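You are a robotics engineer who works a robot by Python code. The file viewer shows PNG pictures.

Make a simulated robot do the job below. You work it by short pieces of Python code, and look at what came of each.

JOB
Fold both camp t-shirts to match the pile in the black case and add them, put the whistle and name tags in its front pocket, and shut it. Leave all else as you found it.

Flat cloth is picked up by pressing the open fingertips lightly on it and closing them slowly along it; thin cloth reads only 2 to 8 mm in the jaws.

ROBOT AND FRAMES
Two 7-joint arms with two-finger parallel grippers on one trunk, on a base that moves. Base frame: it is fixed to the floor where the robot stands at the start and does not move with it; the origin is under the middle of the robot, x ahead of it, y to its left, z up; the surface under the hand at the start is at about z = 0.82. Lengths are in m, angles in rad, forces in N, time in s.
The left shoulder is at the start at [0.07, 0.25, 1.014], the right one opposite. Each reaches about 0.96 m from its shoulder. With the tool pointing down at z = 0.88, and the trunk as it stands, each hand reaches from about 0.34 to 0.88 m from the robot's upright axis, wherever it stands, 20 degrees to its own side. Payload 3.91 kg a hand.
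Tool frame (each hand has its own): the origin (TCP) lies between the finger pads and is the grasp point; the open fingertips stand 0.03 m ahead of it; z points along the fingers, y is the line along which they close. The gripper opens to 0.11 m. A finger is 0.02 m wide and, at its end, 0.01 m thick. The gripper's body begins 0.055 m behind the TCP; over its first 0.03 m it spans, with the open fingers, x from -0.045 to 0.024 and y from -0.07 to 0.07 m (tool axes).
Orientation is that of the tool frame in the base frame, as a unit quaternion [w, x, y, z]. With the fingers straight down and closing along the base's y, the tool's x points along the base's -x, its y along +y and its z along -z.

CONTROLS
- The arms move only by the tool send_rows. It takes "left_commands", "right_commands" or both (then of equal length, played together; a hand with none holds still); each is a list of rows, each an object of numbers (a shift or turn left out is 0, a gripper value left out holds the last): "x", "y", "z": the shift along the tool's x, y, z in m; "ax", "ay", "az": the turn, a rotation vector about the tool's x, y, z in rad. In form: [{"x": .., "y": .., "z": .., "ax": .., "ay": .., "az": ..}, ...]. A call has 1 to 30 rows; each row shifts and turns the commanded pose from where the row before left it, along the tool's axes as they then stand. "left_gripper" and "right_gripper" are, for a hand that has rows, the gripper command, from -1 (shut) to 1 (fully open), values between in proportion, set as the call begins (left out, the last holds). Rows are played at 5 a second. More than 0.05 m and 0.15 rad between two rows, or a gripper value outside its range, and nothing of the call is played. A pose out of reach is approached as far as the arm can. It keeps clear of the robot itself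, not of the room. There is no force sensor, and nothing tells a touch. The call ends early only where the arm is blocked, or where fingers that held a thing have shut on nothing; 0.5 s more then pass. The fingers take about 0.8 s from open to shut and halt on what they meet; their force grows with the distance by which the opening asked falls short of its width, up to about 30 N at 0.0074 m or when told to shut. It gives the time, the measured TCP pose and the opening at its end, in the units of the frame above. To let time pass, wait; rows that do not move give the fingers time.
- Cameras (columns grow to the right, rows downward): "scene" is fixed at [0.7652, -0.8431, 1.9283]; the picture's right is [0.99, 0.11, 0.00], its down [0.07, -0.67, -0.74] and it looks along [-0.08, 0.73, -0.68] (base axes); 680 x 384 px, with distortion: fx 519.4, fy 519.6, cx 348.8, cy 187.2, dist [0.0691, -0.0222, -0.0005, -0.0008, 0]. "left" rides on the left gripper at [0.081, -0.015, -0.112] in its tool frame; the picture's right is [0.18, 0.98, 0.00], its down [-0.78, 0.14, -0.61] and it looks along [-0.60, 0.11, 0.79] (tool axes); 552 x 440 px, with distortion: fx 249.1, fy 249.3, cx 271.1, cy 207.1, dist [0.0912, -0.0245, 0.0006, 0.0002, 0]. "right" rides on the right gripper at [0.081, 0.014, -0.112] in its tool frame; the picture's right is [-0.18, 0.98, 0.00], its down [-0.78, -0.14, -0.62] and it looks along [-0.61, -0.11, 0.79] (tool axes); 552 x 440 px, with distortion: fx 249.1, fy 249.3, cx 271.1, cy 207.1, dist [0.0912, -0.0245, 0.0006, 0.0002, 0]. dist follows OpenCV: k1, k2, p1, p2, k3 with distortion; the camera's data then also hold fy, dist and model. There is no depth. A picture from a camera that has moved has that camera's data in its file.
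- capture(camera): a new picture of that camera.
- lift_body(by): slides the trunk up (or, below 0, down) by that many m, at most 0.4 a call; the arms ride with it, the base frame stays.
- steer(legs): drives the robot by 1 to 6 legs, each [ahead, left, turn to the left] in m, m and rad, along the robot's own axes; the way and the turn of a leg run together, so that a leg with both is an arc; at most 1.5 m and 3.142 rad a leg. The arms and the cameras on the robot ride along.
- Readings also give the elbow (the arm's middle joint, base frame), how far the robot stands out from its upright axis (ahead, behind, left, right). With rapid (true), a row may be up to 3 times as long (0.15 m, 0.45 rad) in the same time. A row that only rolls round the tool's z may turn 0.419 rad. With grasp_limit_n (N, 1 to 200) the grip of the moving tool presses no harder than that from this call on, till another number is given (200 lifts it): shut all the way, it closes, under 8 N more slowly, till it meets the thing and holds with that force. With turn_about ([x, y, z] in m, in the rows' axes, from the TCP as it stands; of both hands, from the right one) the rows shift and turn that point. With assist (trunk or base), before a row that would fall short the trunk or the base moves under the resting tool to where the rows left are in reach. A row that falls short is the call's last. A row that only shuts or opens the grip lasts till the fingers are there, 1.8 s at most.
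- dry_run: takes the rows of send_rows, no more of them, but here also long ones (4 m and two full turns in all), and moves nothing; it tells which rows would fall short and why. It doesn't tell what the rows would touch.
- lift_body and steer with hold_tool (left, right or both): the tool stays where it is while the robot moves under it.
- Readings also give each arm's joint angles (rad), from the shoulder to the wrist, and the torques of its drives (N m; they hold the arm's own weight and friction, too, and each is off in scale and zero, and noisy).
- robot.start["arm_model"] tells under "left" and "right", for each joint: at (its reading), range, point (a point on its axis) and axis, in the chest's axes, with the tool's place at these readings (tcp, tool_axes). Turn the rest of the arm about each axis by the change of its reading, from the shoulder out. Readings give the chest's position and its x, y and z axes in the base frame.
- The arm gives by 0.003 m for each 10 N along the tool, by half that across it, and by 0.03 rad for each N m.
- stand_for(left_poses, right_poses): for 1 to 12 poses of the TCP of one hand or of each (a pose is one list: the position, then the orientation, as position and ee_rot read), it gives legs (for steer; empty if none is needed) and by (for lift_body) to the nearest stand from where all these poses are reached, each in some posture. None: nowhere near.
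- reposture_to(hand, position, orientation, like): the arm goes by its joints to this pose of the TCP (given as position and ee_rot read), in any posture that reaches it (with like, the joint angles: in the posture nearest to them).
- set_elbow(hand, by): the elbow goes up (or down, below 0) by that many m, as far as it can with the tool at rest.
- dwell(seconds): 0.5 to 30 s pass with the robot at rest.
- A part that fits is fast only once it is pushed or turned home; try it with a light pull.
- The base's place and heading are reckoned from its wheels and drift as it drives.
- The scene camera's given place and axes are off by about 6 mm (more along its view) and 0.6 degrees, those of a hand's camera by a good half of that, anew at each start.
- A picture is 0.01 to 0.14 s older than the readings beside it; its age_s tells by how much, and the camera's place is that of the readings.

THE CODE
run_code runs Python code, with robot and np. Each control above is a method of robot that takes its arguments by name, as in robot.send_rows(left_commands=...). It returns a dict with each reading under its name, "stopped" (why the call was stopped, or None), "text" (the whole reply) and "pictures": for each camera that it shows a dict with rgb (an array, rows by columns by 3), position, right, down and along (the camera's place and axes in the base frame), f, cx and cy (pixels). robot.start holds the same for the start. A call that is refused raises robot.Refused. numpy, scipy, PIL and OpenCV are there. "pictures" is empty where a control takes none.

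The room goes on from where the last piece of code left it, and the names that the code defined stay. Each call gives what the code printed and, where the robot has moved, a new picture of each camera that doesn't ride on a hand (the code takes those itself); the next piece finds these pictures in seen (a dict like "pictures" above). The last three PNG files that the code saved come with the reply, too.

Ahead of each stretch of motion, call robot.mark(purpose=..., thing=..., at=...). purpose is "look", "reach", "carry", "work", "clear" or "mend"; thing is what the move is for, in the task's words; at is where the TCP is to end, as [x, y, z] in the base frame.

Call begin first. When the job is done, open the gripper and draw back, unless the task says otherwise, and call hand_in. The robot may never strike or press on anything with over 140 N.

Request:
begin()

```text
The code runs in /workdir/runs/start0.
t: 0.0
left_position: [0.6606, 0.2137, 1.2542]
left_ee_rot: [0.001, -0.003, 1.0, -0.003]
left_gripper_width: 0.1099
left_joint angles: [2.473, 0.209, -2.388, 0.77, 2.538, -1.885, 0.347]
left_joint torques: [20.79, -0.45, 3.63, -7.99, -0.09, -0.15, -0.13]
left_elbow: [0.326, 0.3199, 1.3151]
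right_position: [0.3986, -0.1436, 1.3095]
right_ee_rot: [-0.002, -0.002, 1.0, -0.004]
right_gripper_width: 0.1099
right_joint angles: [2.864, 0.457, -2.049, 1.484, -0.489, 1.908, -2.224]
right_joint torques: [10.4, -3.66, 4.25, -7.5, 0.1, 0.06, -0.01]
right_elbow: [0.1791, -0.4108, 1.3642]
trunk travel left (down, up): [-0.449, 0.491]
robot x, y, heading: [-0.0047, -0.002, -0.002]
stands out: [0.71, 0.29, 0.4, 0.5]
chest position: [0.0035, -0.0002, 1.0139]
chest axes: [[1.0, 0.0, -0.0033], [0.0, 1.0, 0.0001], [0.0033, -0.0001, 1.0]]
at 0 s; pictures: scene
```

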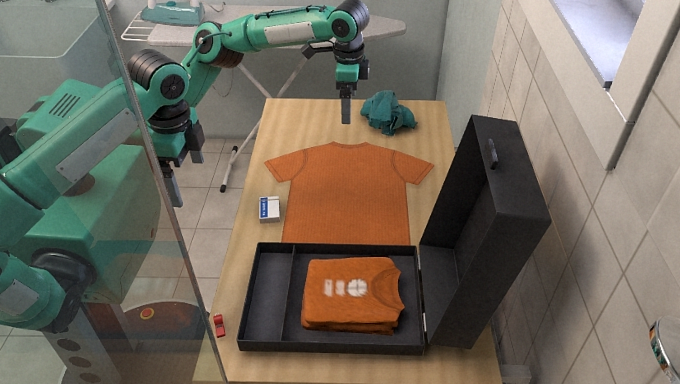

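```python
from PIL import Image
import cv2
print(robot.start.keys())
print(robot.start['arm_model'])
def save(p,name,scale=1):
    im=Image.fromarray(p['rgb'])
    if scale!=1: im=im.resize((int(im.width*scale),int(im.height*scale)),Image.LANCZOS)
    im.save(name)
P={}
for c in ['scene','left','right']:
    r=robot.capture(camera=c); p=r['pictures'][c]; P[c]=p
    print({k:v for k,v in p.items() if k!='rgb'})
    save(p,c+'.png',2 if c!='scene' else 2.5)
```

```text
dict_keys(['stopped', 'text', 't', 'left_position', 'left_ee_rot', 'left_gripper_width', 'left_joint angles', 'left_joint torques', 'left_elbow', 'right_position', 'right_ee_rot', 'right_gripper_width', 'right_joint angles', 'right_joint torques', 'right_elbow', 'trunk travel left (down, up)', 'robot x, y, heading', 'stands out', 'chest position', 'chest axes', 'pictures', 'arm_model'])
{'left': {'at': [2.47366, 0.20961, -2.38796, 0.77021, 2.53719, -1.88478, 0.3468], 'range': [[-1.15192, 2.96706], [-0.40143, 2.56563], [-2.56563, 2.56563], [0.03491, 2.51327], [-2.86234, 2.86234], [-2.00713, 2.00713], [-3.00197, 3.00197]], 'point': [[0.0666, 0.1745, 0.0005], [0.0666, 0.2501, 0.0005], [0.139, 0.2751, 0.0929], [0.3211, 0.32, 0.3017], [0.4258, 0.2951, 0.3549], [0.6507, 0.2154, 0.4349], [0.6511, 0.2151, 0.3799]], 'axis': [[0.0, -1.0, 0.0001], [-0.7872, 0.0001, 0.6167], [-0.6032, -0.2082, -0.7699], [0.4451, 0.7132, -0.5415], [-0.8938, 0.3166, -0.3177], [-0.3349, -0.9422, 0.0033], [-0.0077, 0.0062, 1.0]], 'slides': [False, False, False, False, False, False, False], 'tcp': [0.6522, 0.2142, 0.2449], 'tool_axes': [[-1.0, -0.0053, -0.0077], [-0.0053, 1.0, -0.0063], [0.0077, -0.0062, -1.0]]}, 'right': {'at': [2.86409, 0.45797, -2.04954, 1.4837, -0.48834, 1.90834, -2.22268], 'range': [[-1.15192, 2.96706], [-0.40143, 2.56563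], [-2.56563, 2.56563], [0.03491, 2.51327], [-2.86234, 2.86234], [-2.00713, 2.00713], [-3.00197, 3.00197]], 'point': [[0.0666, -0.1743, 0.0006], [0.0666, -0.2499, 0.0006], [0.0958, -0.3029, 0.1042], [0.1748, -0.4107, 0.351], [0.246, -0.3316, 0.4065], [0.3891, -0.1417, 0.4888], [0.3893, -0.1422, 0.4338]], 'axis': [[0.0, -1.0, 0.0001], [0.9626, 0.0, -0.2708], [0.2429, -0.442, 0.8635], [-0.7992, 0.4133, 0.4364], [0.5688, 0.7547, 0.327], [-0.7969, 0.604, -0.0079], [0.0036, -0.0084, -1.0]], 'slides': [False, False, False, False, False, False, False], 'tcp': [0.3898, -0.1433, 0.2988], 'tool_axes': [[-1.0, -0.0034, -0.0036], [-0.0033, 1.0, -0.0084], [0.0036, -0.0084, -1.0]]}}
{'position': array([ 0.7652, -0.8431,  1.9283]), 'right': array([0.9944, 0.1061, 0.    ]), 'down': array([ 0.0719, -0.6738, -0.7354]), 'along': array([-0.078 ,  0.7312, -0.6777]), 'f': 519.4, 'cx': 348.8, 'cy': 187.2, 'fy': 519.6, 'dist': array([ 0.0691, -0.0222, -0.0005, -0.0008,  0.    ]), 'model': 'radial', 'age_s': 0.07}
{'position': array([0.5795, 0.2   , 1.3662]), 'right': array([-0.1846,  0.9828, -0.0048]), 'down': array([0.7749, 0.1485, 0.6143]), 'along': array([ 0.6044,  0.1097, -0.7891]), 'f': 249.1, 'cx': 271.1, 'cy': 207.1, 'fy': 249.3, 'dist': array([ 0.0912, -0.0245,  0.0006,  0.0002,  0.    ]), 'model': 'radial', 'age_s': 0.039}
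{'position': array([ 0.3176, -0.1288,  1.4217]), 'right': array([ 0.1735,  0.9848, -0.0077]), 'down': array([ 0.7789, -0.1324,  0.6131]), 'along': array([ 0.6027, -0.1124, -0.79  ]), 'f': 249.1, 'cx': 271.1, 'cy': 207.1, 'fy': 249.3, 'dist': array([ 0.0912, -0.0245,  0.0006,  0.0002,  0.    ]), 'model': 'radial', 'age_s': 0.033}
at 0 s; pictures: scene.png, left.png, right.png
```

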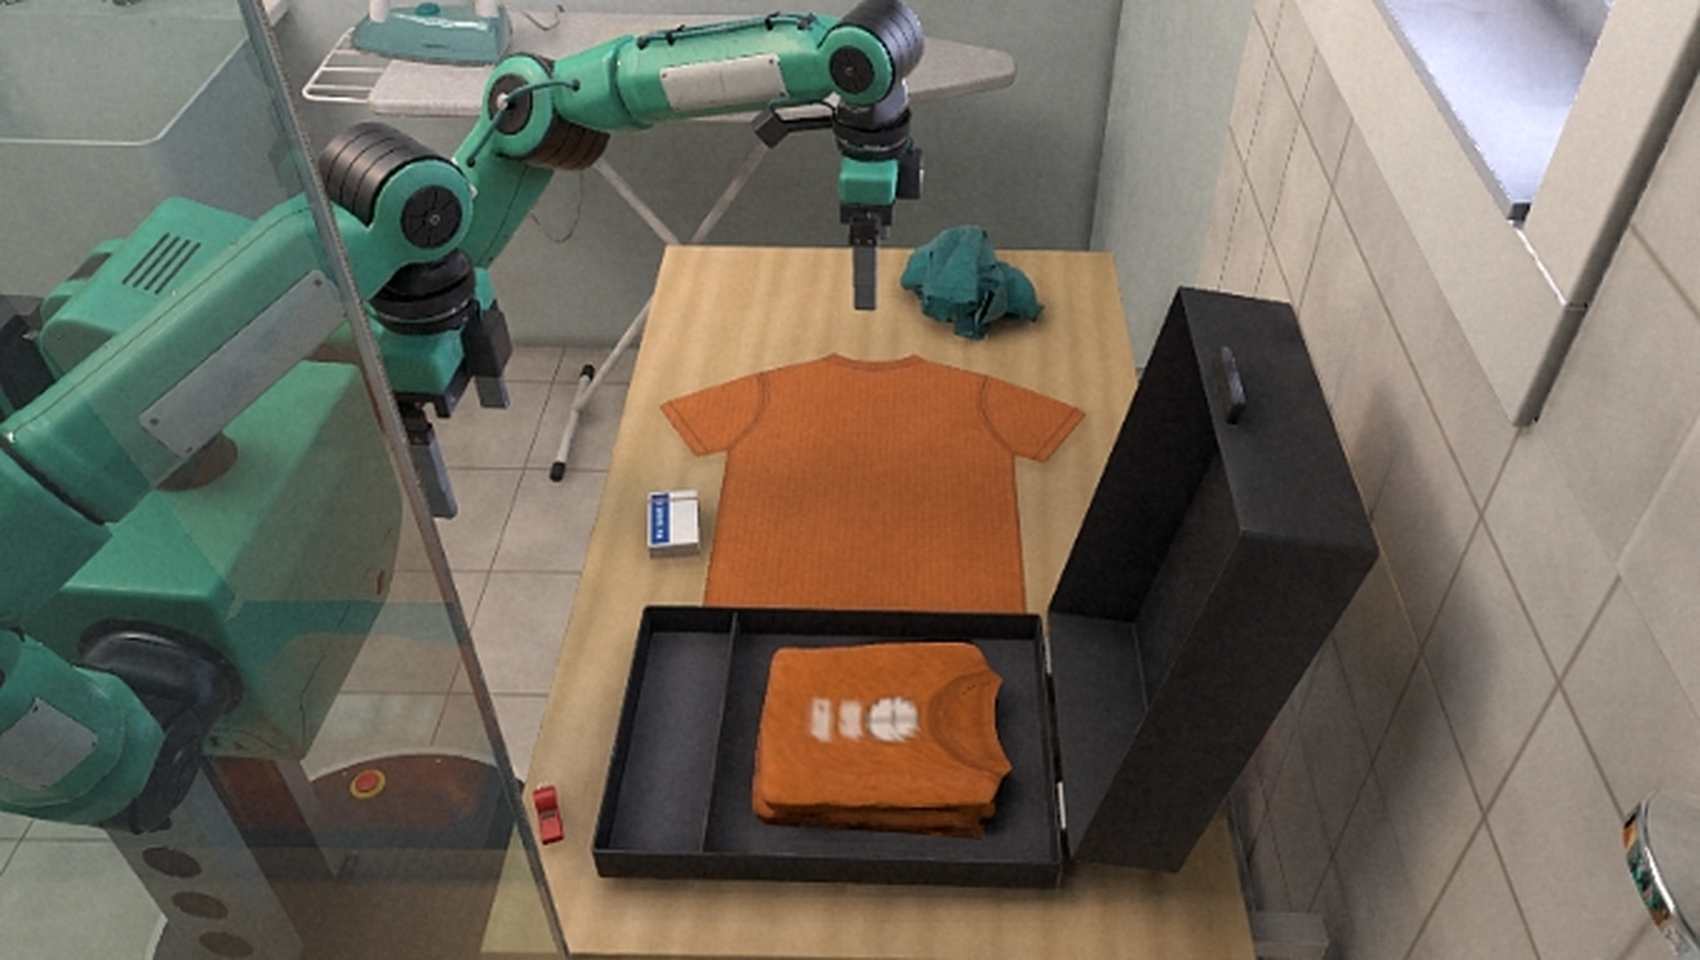

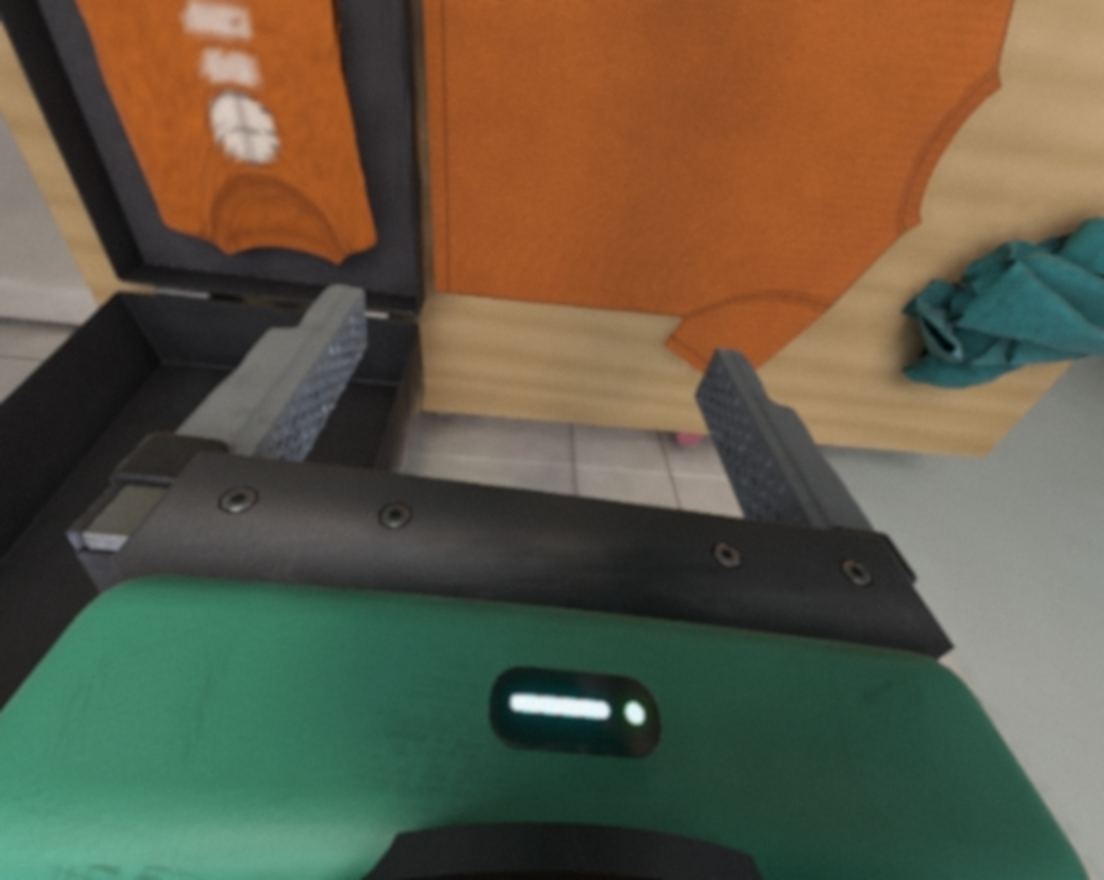

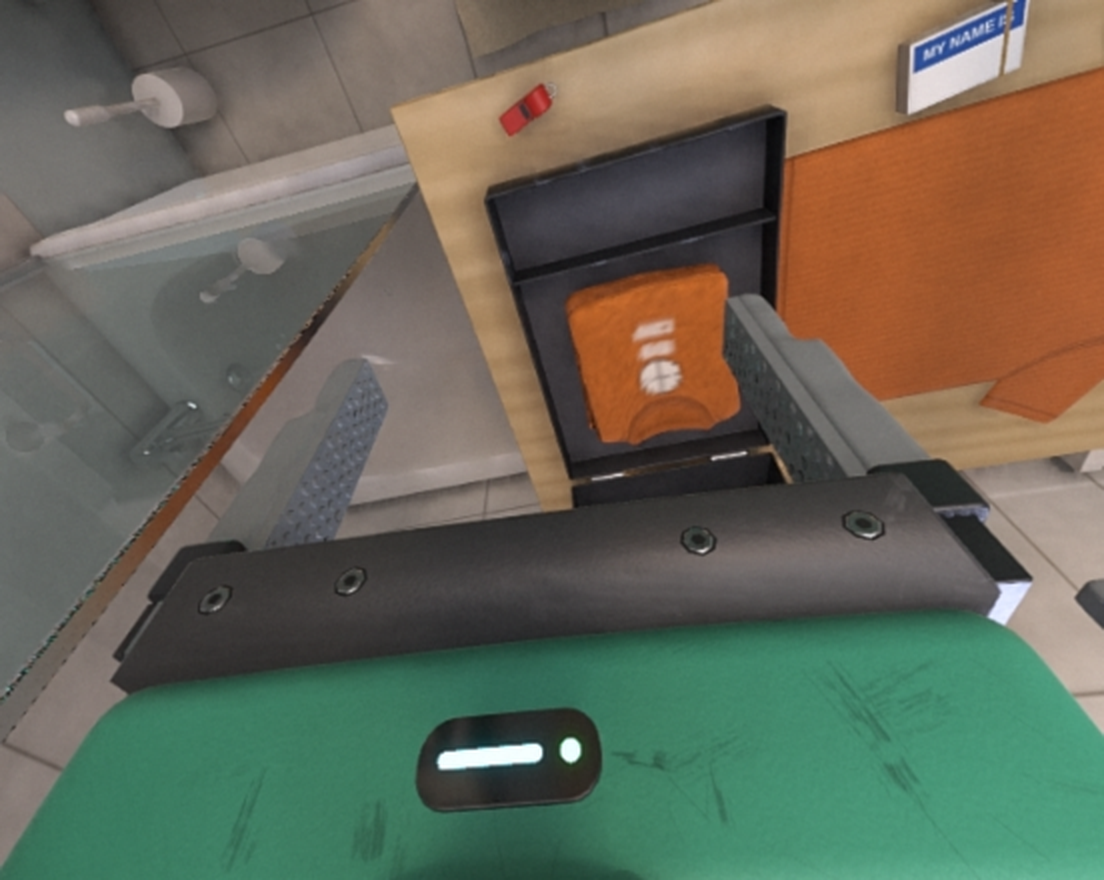

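```python
def crop(p,box,name,s=4):
    im=Image.fromarray(p['rgb']).crop(box); im=im.resize((int(im.width*s),int(im.height*s)),Image.BICUBIC); im.save(name)
def ray(p,u,v):
    K=np.array([[p['f'],0,p['cx']],[0,p.get('fy',p['f']),p['cy']],[0,0,1]])
    x,y=cv2.undistortPoints(np.array([[[u,v]]],float),K,np.array(p['dist'],float))[0,0]
    d=np.array(p['along'])+x*np.array(p['right'])+y*np.array(p['down'])
    return np.array(p['position']),d/np.linalg.norm(d)
def onz(p,u,v,z=0.82):
    o,d=ray(p,u,v); return o+d*(z-o[2])/d[2]
def proj(p,X):
    X=np.atleast_2d(np.array(X,float))-p['position']
    c=np.stack([X@p['right'],X@p['down'],X@p['along']],1)
    K=np.array([[p['f'],0,p['cx']],[0,p.get('fy',p['f']),p['cy']],[0,0,1]])
    return cv2.projectPoints(c,np.zeros(3),np.zeros(3),K,np.array(p['dist'],float))[0][:,0]
def tri(obs):
    A=np.zeros((3,3));b=np.zeros(3);rs=[]
    for p,u,v in obs:
        o,d=ray(p,u,v);M=np.eye(3)-np.outer(d,d);A+=M;b+=M@o;rs.append((o,M))
    X=np.linalg.solve(A,b)
    return X,[round(float(np.linalg.norm(M@(X-o))),4) for o,M in rs]
def ortho(p,z,x0,x1,y0,y1,res=0.001):
    # top-down picture: up=+x, left=+y
    xs=np.arange(x1,x0,-res); ys=np.arange(y1,y0,-res)
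    XX,YY=np.meshgrid(xs,ys,indexing='ij')
    pts=np.stack([XX.ravel(),YY.ravel(),np.full(XX.size,z)],1)
    uv=proj(p,pts).reshape(XX.shape+(2,)).astype(np.float32)
    dep=((pts-p['position'])@p['along']).reshape(XX.shape)
    uv[dep<0.02]=-10
    img=cv2.remap(p['rgb'],uv[...,0],uv[...,1],cv2.INTER_CUBIC)
    return img
def orthosave(p,z,x0,x1,y0,y1,name,res=0.001,grid=0.05,marks=None):
    img=ortho(p,z,x0,x1,y0,y1,res).copy()
    ov=img.copy()
    for x in np.arange(np.ceil(x0/grid)*grid,x1,grid):
        r=int(round((x1-x)/res)); cv2.line(ov,(0,r),(img.shape[1],r),(255,255,255),1); cv2.putText(img,'%.2f'%x,(2,r-2),0,0.42,(255,255,0),1); cv2.putText(ov,'%.2f'%x,(2,r-2),0,0.42,(255,255,0),1)
    for y in np.arange(np.ceil(y0/grid)*grid,y1,grid):
        c=int(round((y1-y)/res)); cv2.line(ov,(c,0),(c,img.shape[0]),(255,255,255),1); cv2.putText(img,'%.2f'%y,(c+1,12),0,0.42,(255,255,0),1); cv2.putText(ov,'%.2f'%y,(c+1,12),0,0.42,(255,255,0),1)
    img=cv2.addWeighted(img,0.75,ov,0.25,0)
    if marks is not None:
        for m in marks: cv2.circle(img,(int(round((y1-m[1])/res)),int(round((x1-m[0])/res))),4,(0,255,0),1)
    Image.fromarray(img).save(name)
crop(P['scene'],(250,80,460,250),'a.png',6)
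crop(P['left'],(400,60,552,240),'b.png',6)
orthosave(P['scene'],0.82,0.25,1.15,-0.55,0.95,'c.png')
```

```text
at 0 s; pictures: a.png, b.png, c.png
```

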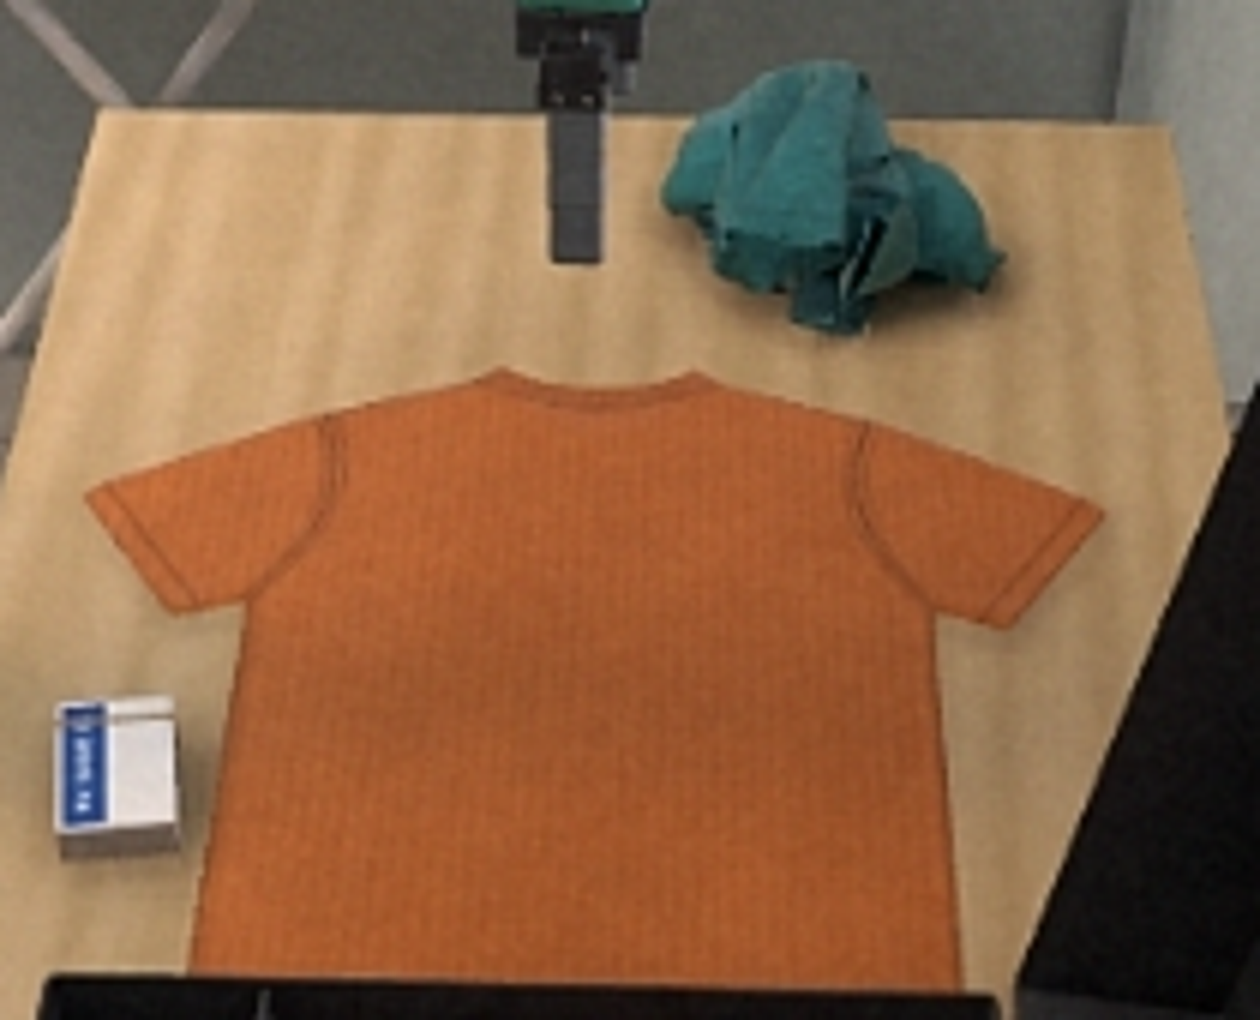

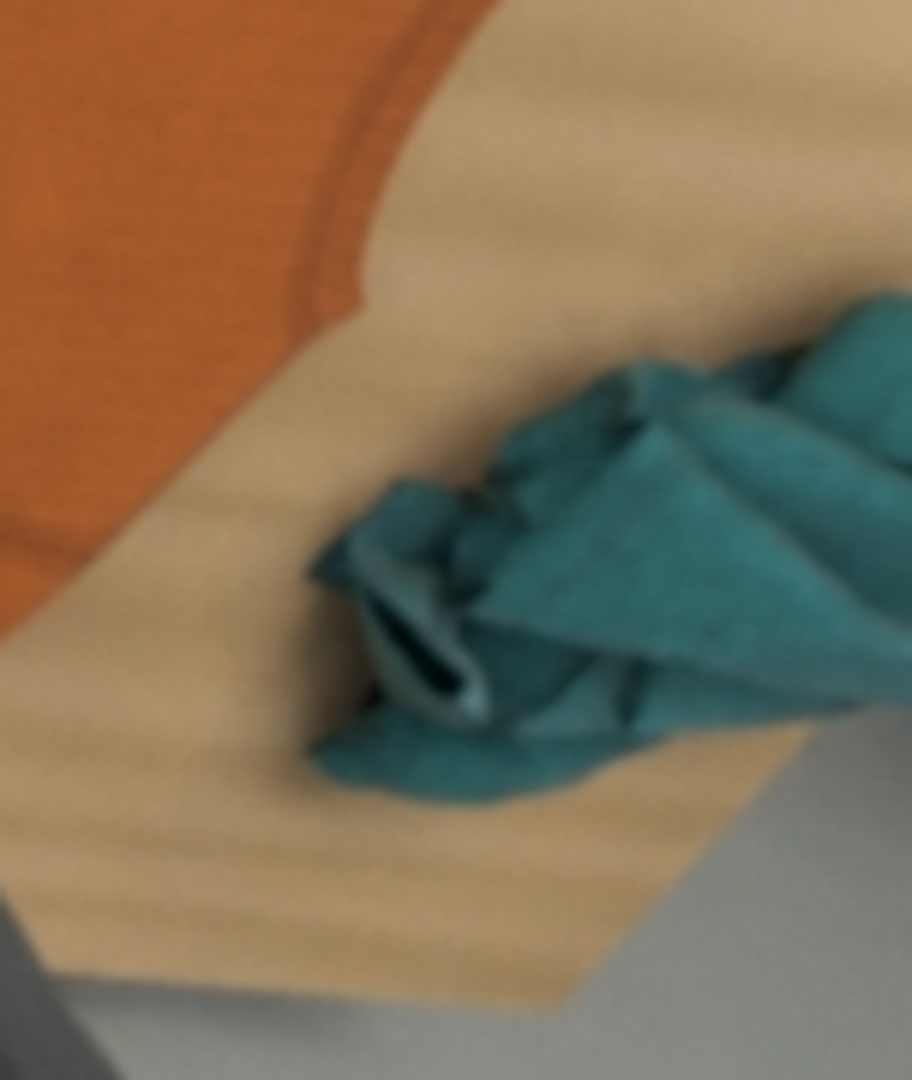

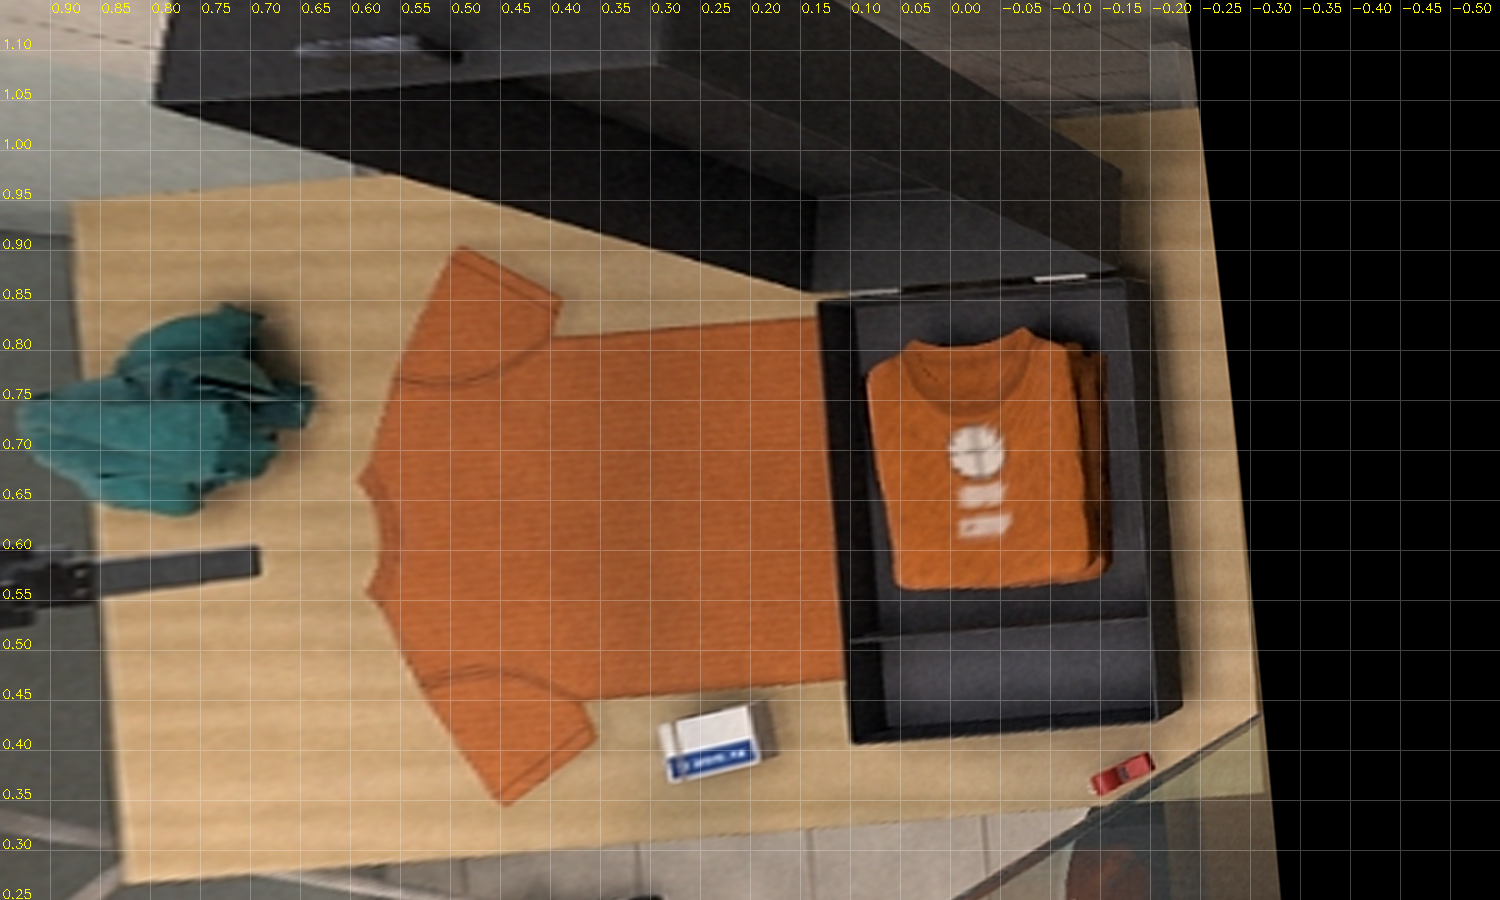

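```python
crop(P['right'],(370,0,552,230),'a.png',6)
crop(P['scene'],(225,230,480,384),'b.png',6)
crop(P['right'],(230,20,410,260),'c.png',5)
```

```text
at 0 s; pictures: a.png, b.png, c.png
```

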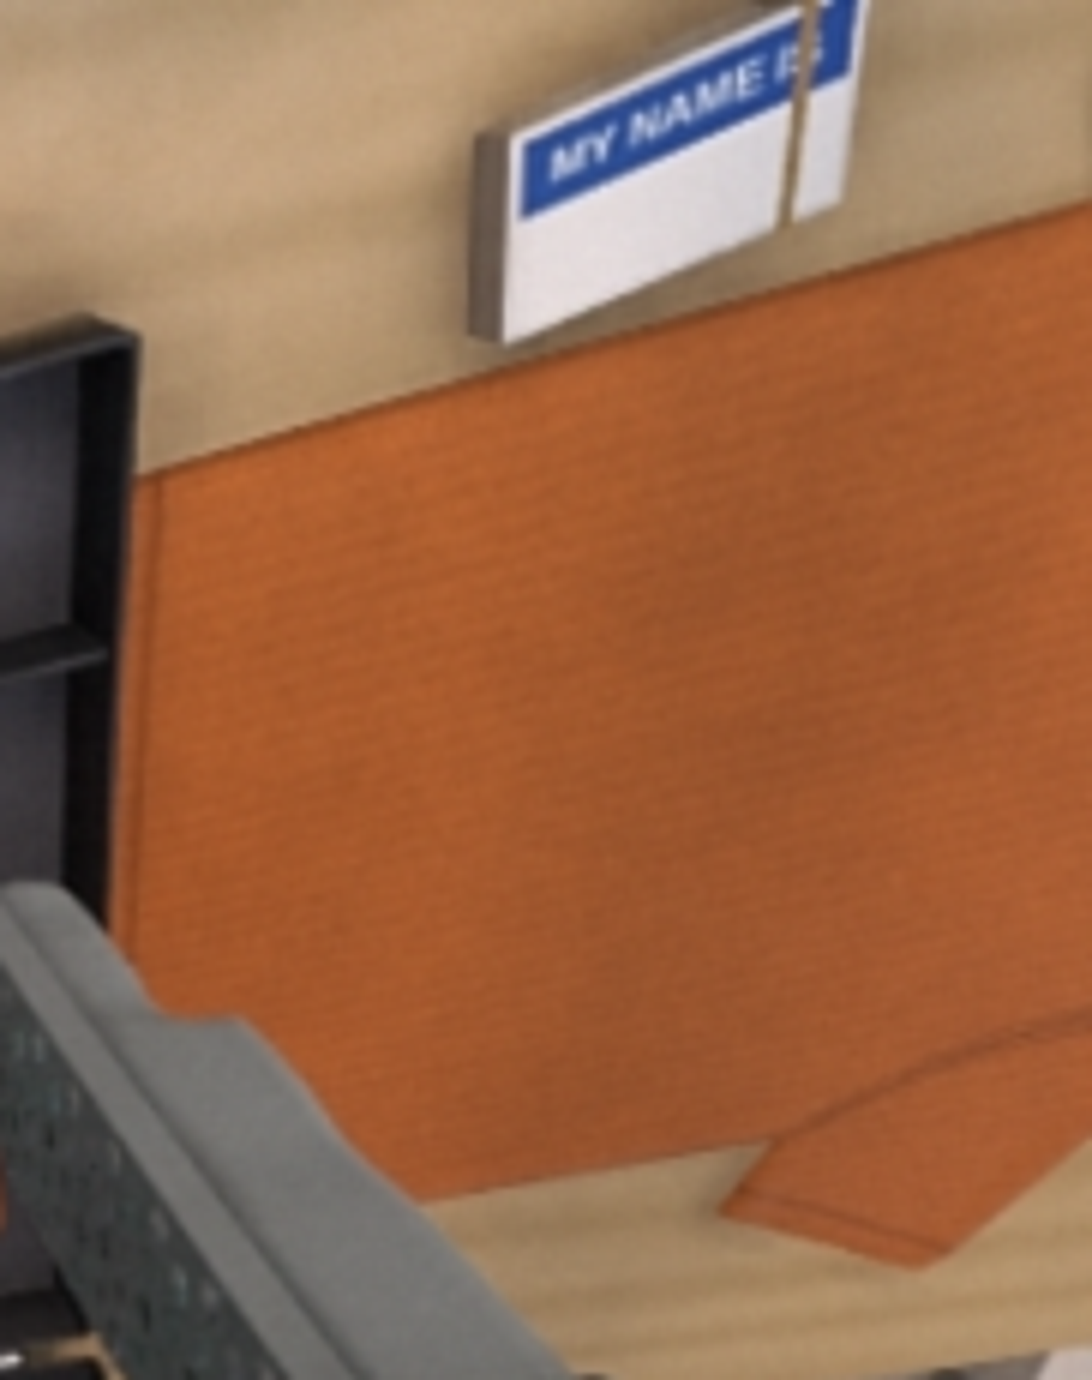

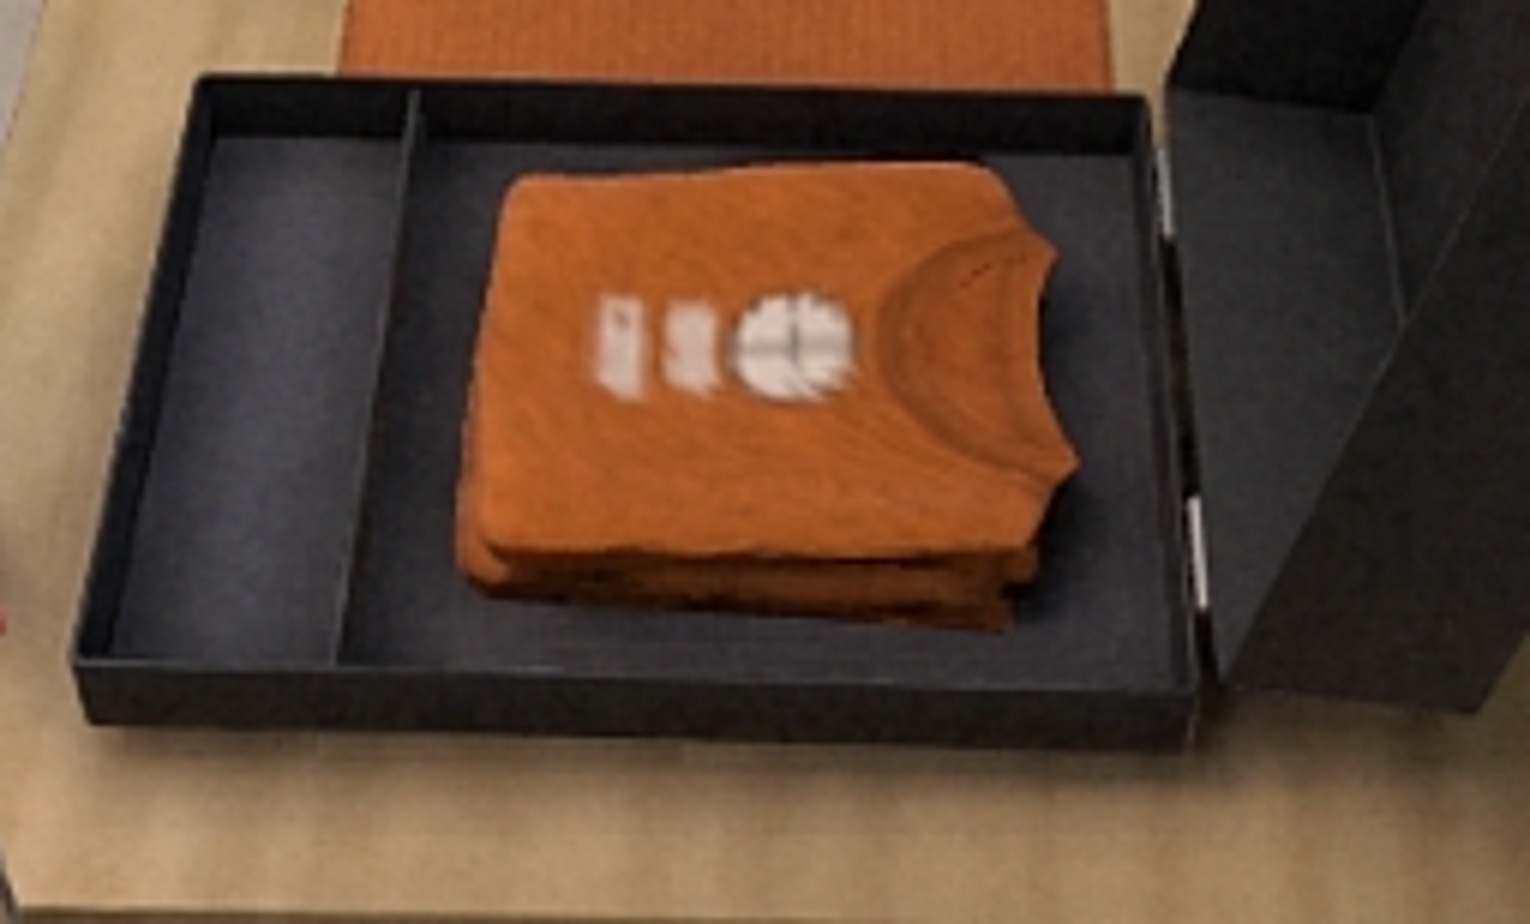

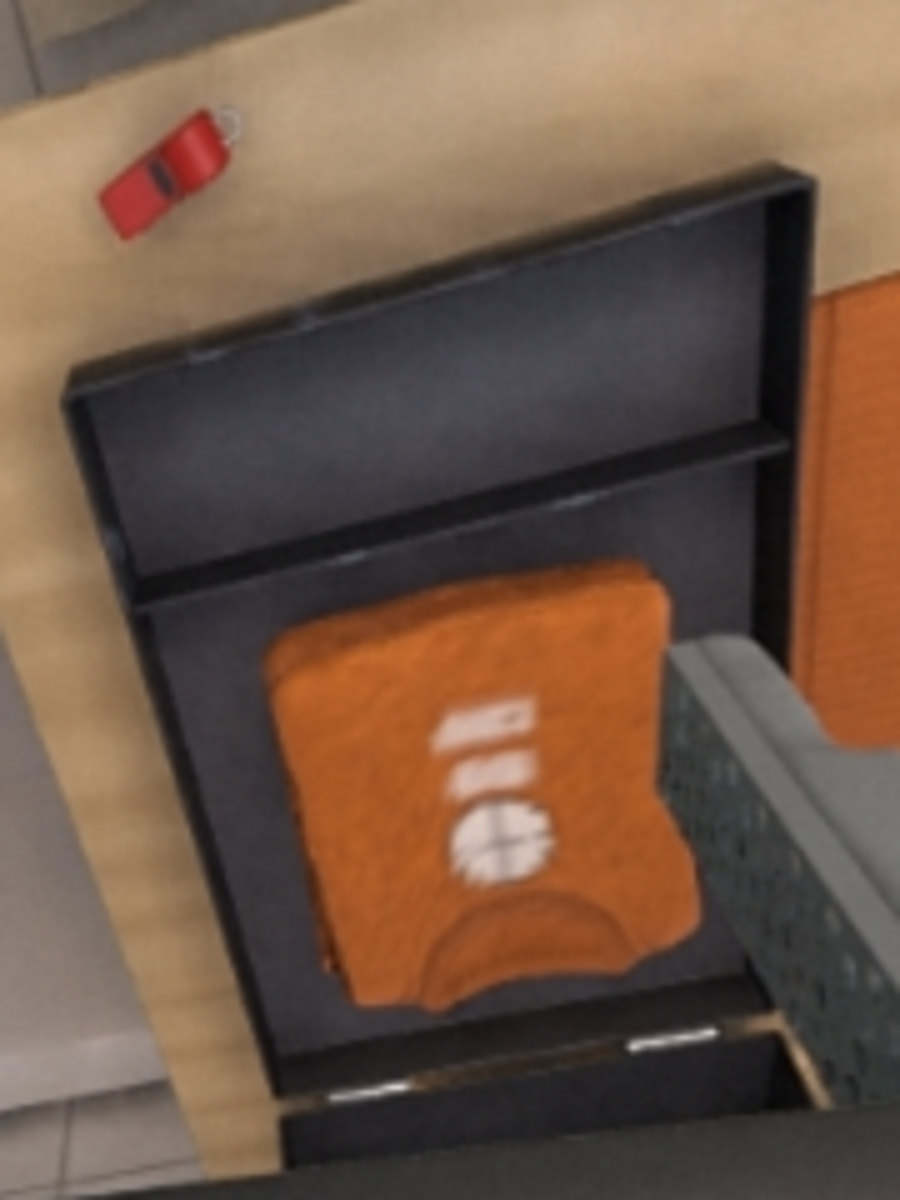

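```python
orthosave(P['left'],0.822,0.35,1.05,-0.35,0.95,'a.png')
orthosave(P['right'],0.822,0.25,1.05,-0.5,0.7,'b.png')
S=P['scene']
print('iron board foot',onz(S,222,190,0.01),onz(S,235,148,0.01))
print('base front',onz(S,160,301,0.25),onz(S,147,313,0.28))
print('wall/floor',onz(S,225,139,0.0))
crop(S,(0,0,340,200),'c.png',4.5)
```

```text
iron board foot [-0.133254    1.13180369  0.01      ] [-0.16042802  1.49494104  0.01      ]
base front [-0.07606939  0.25416717  0.25      ] [-0.08815944  0.17959894  0.28      ]
wall/floor [-0.2480842   1.58601164  0.        ]
at 0 s; pictures: a.png, b.png, c.png
```

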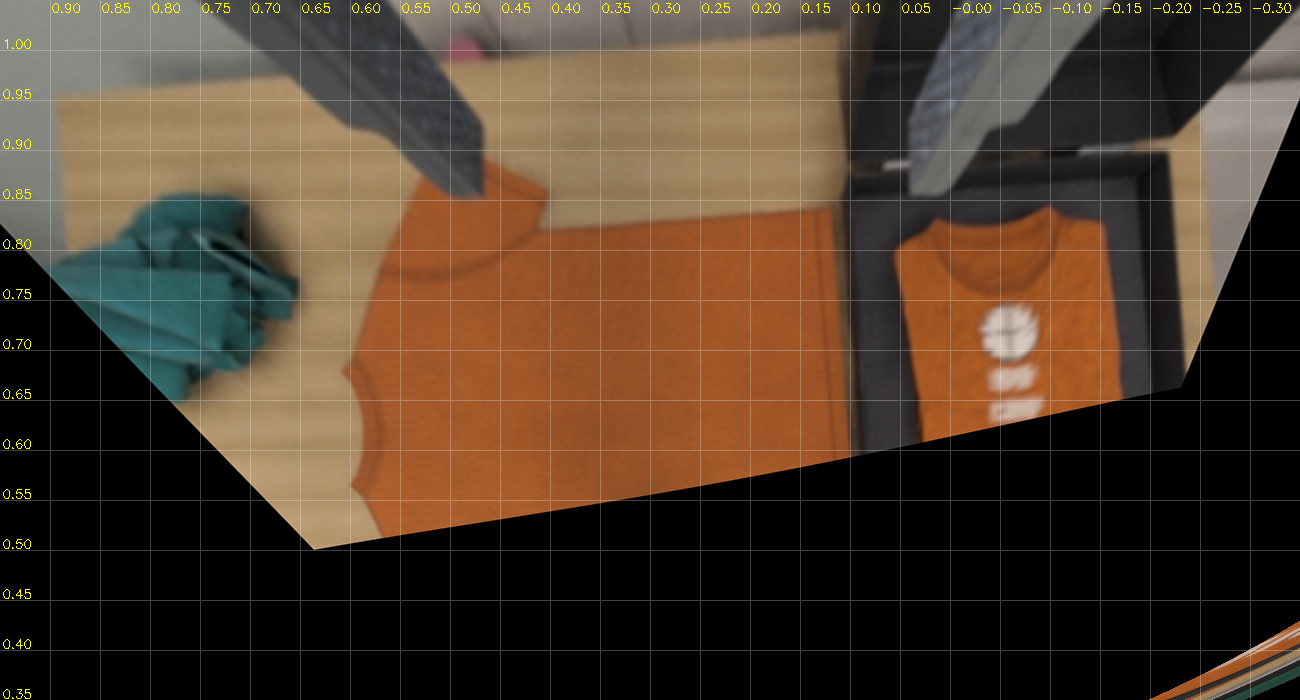

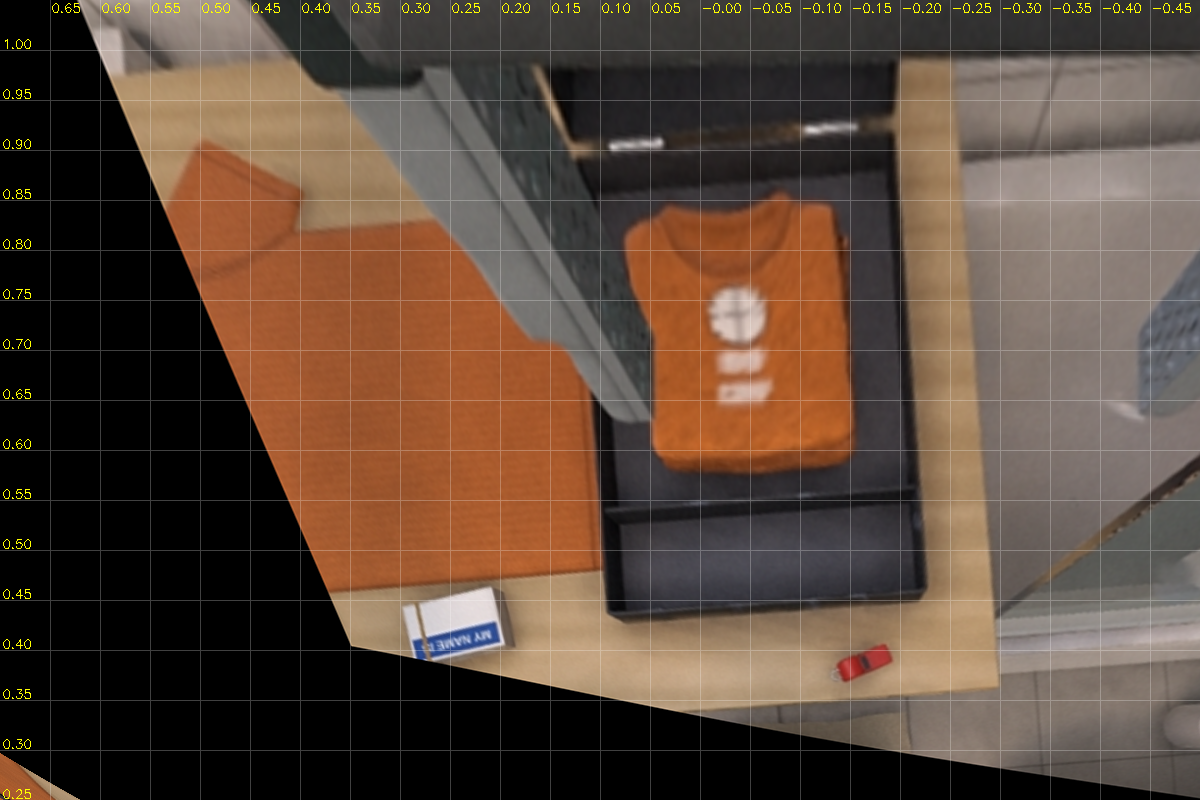

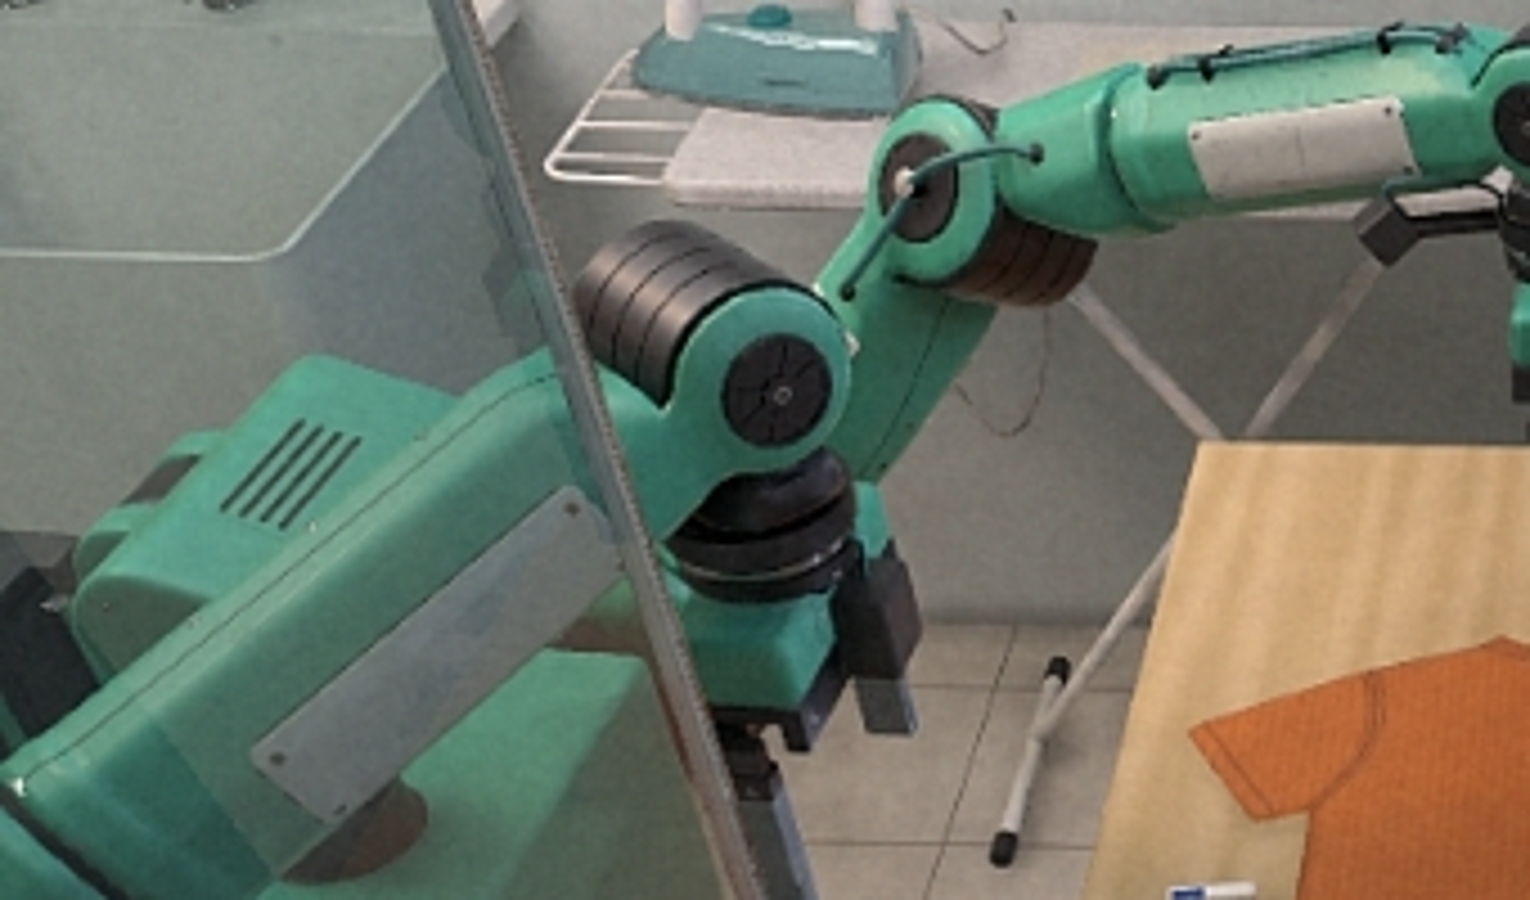

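```python
S,L,R=P['scene'],P['left'],P['right']
sb=lambda u,v:(S,225+u/6-0.42,230+v/6-0.42)
rc=lambda u,v:(R,230+u/5-0.4,20+v/5-0.4)
ra=lambda u,v:(R,370+u/6-0.42,v/6-0.42)
l2=lambda u,v:(L,u/2-0.25,v/2-0.25)
sa=lambda u,v:(S,250+u/6-0.42,80+v/6-0.42)
np.set_printoptions(precision=4,suppress=True)
print('case near-left top',tri([sb(200,76),rc(816,182)]))
print('case near-right top',tri([sb(73,658),rc(63,402)]))
print('divider left',tri([sb(415,92),rc(788,444)]))
print('divider right',tri([sb(338,664),rc(133,608)]))
print('logo',tri([sb(793,345),rc(502,842),l2(245,129)]))
print('collar R tip',tri([sb(1079,463),rc(437,1010),l2(229,254)]))
print('collar L tip',tri([sb(1056,253),rc(627,973),l2(339,264)]))
print('hinge R',tri([sb(1198,550),rc(370,1092),l2(183,294)]))
print('far sleeve low',tri([sa(1013,630),ra(720,1213),l2(666,343)]))
print('far armpit',tri([sa(934,608),ra(770,1140),l2(684,316)]))
print('tags corner',tri([sa(178,822),ra(503,345)]),tri([sa(56,830),ra(511,132)]),tri([sa(172,697),ra(842,205)]))
print('whistle',tri([(S,220,332),rc(135,205)]))
print('hand-hand', tri([rc(502,842),l2(245,129)]),tri([ra(720,1213),l2(666,343)]),tri([ra(770,1140),l2(684,316)]))
```

```text
case near-left top (array([0.4246, 0.0723, 0.8602]), [0.0083, 0.0083])
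case near-right top (array([ 0.4474, -0.2234,  0.8601]), [0.0072, 0.0072])
divider left (array([0.5213, 0.0756, 0.857 ]), [0.0076, 0.0076])
divider right (array([ 0.545 , -0.2132,  0.8538]), [0.0051, 0.0051])
logo (array([ 0.707 , -0.0446,  0.8542]), [0.0083, 0.0056, 0.003])
collar R tip (array([ 0.8285, -0.0852,  0.8472]), [0.0083, 0.0048, 0.0038])
collar L tip (array([0.8159, 0.0232, 0.8481]), [0.0097, 0.0064, 0.0036])
hinge R (array([ 0.8754, -0.1311,  0.8626]), [0.0083, 0.0047, 0.0041])
far sleeve low (array([0.8598, 0.4024, 0.8151]), [0.0069, 0.0044, 0.0044])
far armpit (array([0.8179, 0.4091, 0.8187]), [0.006, 0.0034, 0.0051])
tags corner (array([0.4549, 0.1915, 0.841 ]), [0.0069, 0.0069]) (array([0.3979, 0.1789, 0.8413]), [0.0065, 0.0065]) (array([0.4352, 0.2728, 0.8471]), [0.0075, 0.0075])
whistle (array([ 0.3893, -0.1824,  0.8152]), [0.0078, 0.0078])
hand-hand (array([ 0.7092, -0.0416,  0.8583]), [0.0008, 0.0008]) (array([0.8632, 0.4057, 0.8151]), [0.0027, 0.0027]) (array([0.8251, 0.4155, 0.8121]), [0.0023, 0.0023])
at 0 s; pictures: none, as the robot has not moved
```

```python
from scipy.spatial.transform import Rotation as Rot
from scipy.optimize import least_squares
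pts=[ ([sb(200,76),rc(816,182)],'rim'),([sb(73,658),rc(63,402)],'rim'),([sb(415,92),rc(788,444)],None),([sb(338,664),rc(133,608)],None),
 ([sb(793,345),rc(502,842),l2(245,129)],None),([sb(1079,463),rc(437,1010),l2(229,254)],None),([sb(1056,253),rc(627,973),l2(339,264)],None),
 ([sb(1198,550),rc(370,1092),l2(183,294)],None),([sa(1013,630),ra(720,1213),l2(666,343)],'t'),([sa(934,608),ra(770,1140),l2(684,316)],'t'),
 ([sa(178,822),ra(503,345)],None),([sa(56,830),ra(511,132)],None),([sa(1106,514),ra(935,1270)],'t'),
 ([sa(696,371),l2(921,224)],'t'),([sa(501,367),l2(1001,86)],'t'),([sa(1171,128),l2(986,457)],'t')]
def adj(p,w,t):
    q=dict(p); Rm=Rot.from_rotvec(w).as_matrix()
    for k in['right','down','along']: q[k]=Rm@p[k]
    q['position']=p['position']+t; return q
X0=np.array([tri(o)[0] for o,_ in pts])
def res(x):
    cams={id(c):adj(c,x[6*i:6*i+3],x[6*i+3:6*i+6]) for i,c in enumerate([S,L,R])}
    r=list(x[0:3]/0.008)+list(x[3:6]/0.006)+list(x[6:9]/0.005)+list(x[9:12]/0.004)+list(x[12:15]/0.005)+list(x[15:18]/0.004)
    X=x[19:].reshape(-1,3)
    for (o,tag),Xi in zip(pts,X):
        for p,u,v in o: r+=list((proj(cams[id(p)],Xi)[0]-[u,v])/0.6)
        if tag=='t': r.append((Xi[2]-x[18])/0.001)
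    r.append((x[18]-0.82)/0.005)
    return np.array(r)
sol=least_squares(res,np.r_[np.zeros(18),0.82,X0.ravel()],loss='soft_l1')
x=sol.x; print(x[:18].reshape(3,6),x[18],np.abs(sol.fun).max()); print(x[19:].reshape(-1,3))
SW,ST=x[0:3].copy(),x[3:6].copy()
def scene():
    return adj(robot.capture(camera='scene')['pictures']['scene'],SW,ST)
S2=adj(S,SW,ST)
print('left fingertip',proj(S2,[[0.6606+0.01,0.2137-0.06,1.2242],[0.6606-0.01,0.2137-0.06,1.2242]]),sa(603,264)[1:],sa(552,264)[1:])
orthosave(S2,0.82,0.25,1.15,-0.35,0.95,'c.png')
```

```text
[[ 0.0039 -0.0045 -0.0026  0.0015  0.0061  0.0001]
 [ 0.0008 -0.0013 -0.0032  0.0005 -0.0004  0.0006]
 [ 0.002  -0.0001  0.0022 -0.0012 -0.0016  0.0011]] 0.8167409494425381 2.3050164120730208
[[ 0.4288  0.0793  0.8592]
 [ 0.4512 -0.219   0.865 ]
 [ 0.526   0.083   0.8552]
 [ 0.5484 -0.2084  0.8576]
 [ 0.7091 -0.0417  0.8586]
 [ 0.8304 -0.0822  0.8515]
 [ 0.8182  0.0253  0.8521]
 [ 0.8771 -0.128   0.8665]
 [ 0.864   0.4064  0.8167]
 [ 0.8236  0.4144  0.8168]
 [ 0.4591  0.2024  0.8354]
 [ 0.4014  0.1888  0.8363]
 [ 0.9164  0.5118  0.8167]
 [ 0.6834  0.6145  0.8168]
 [ 0.5671  0.605   0.8168]
 [ 0.9623  0.9043  0.8166]]
left fingertip [[350.3017 121.6144]
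 [341.7579 121.0584]] (350.08, 123.58) (341.58, 123.58)
at 0 s; pictures: c.png
```

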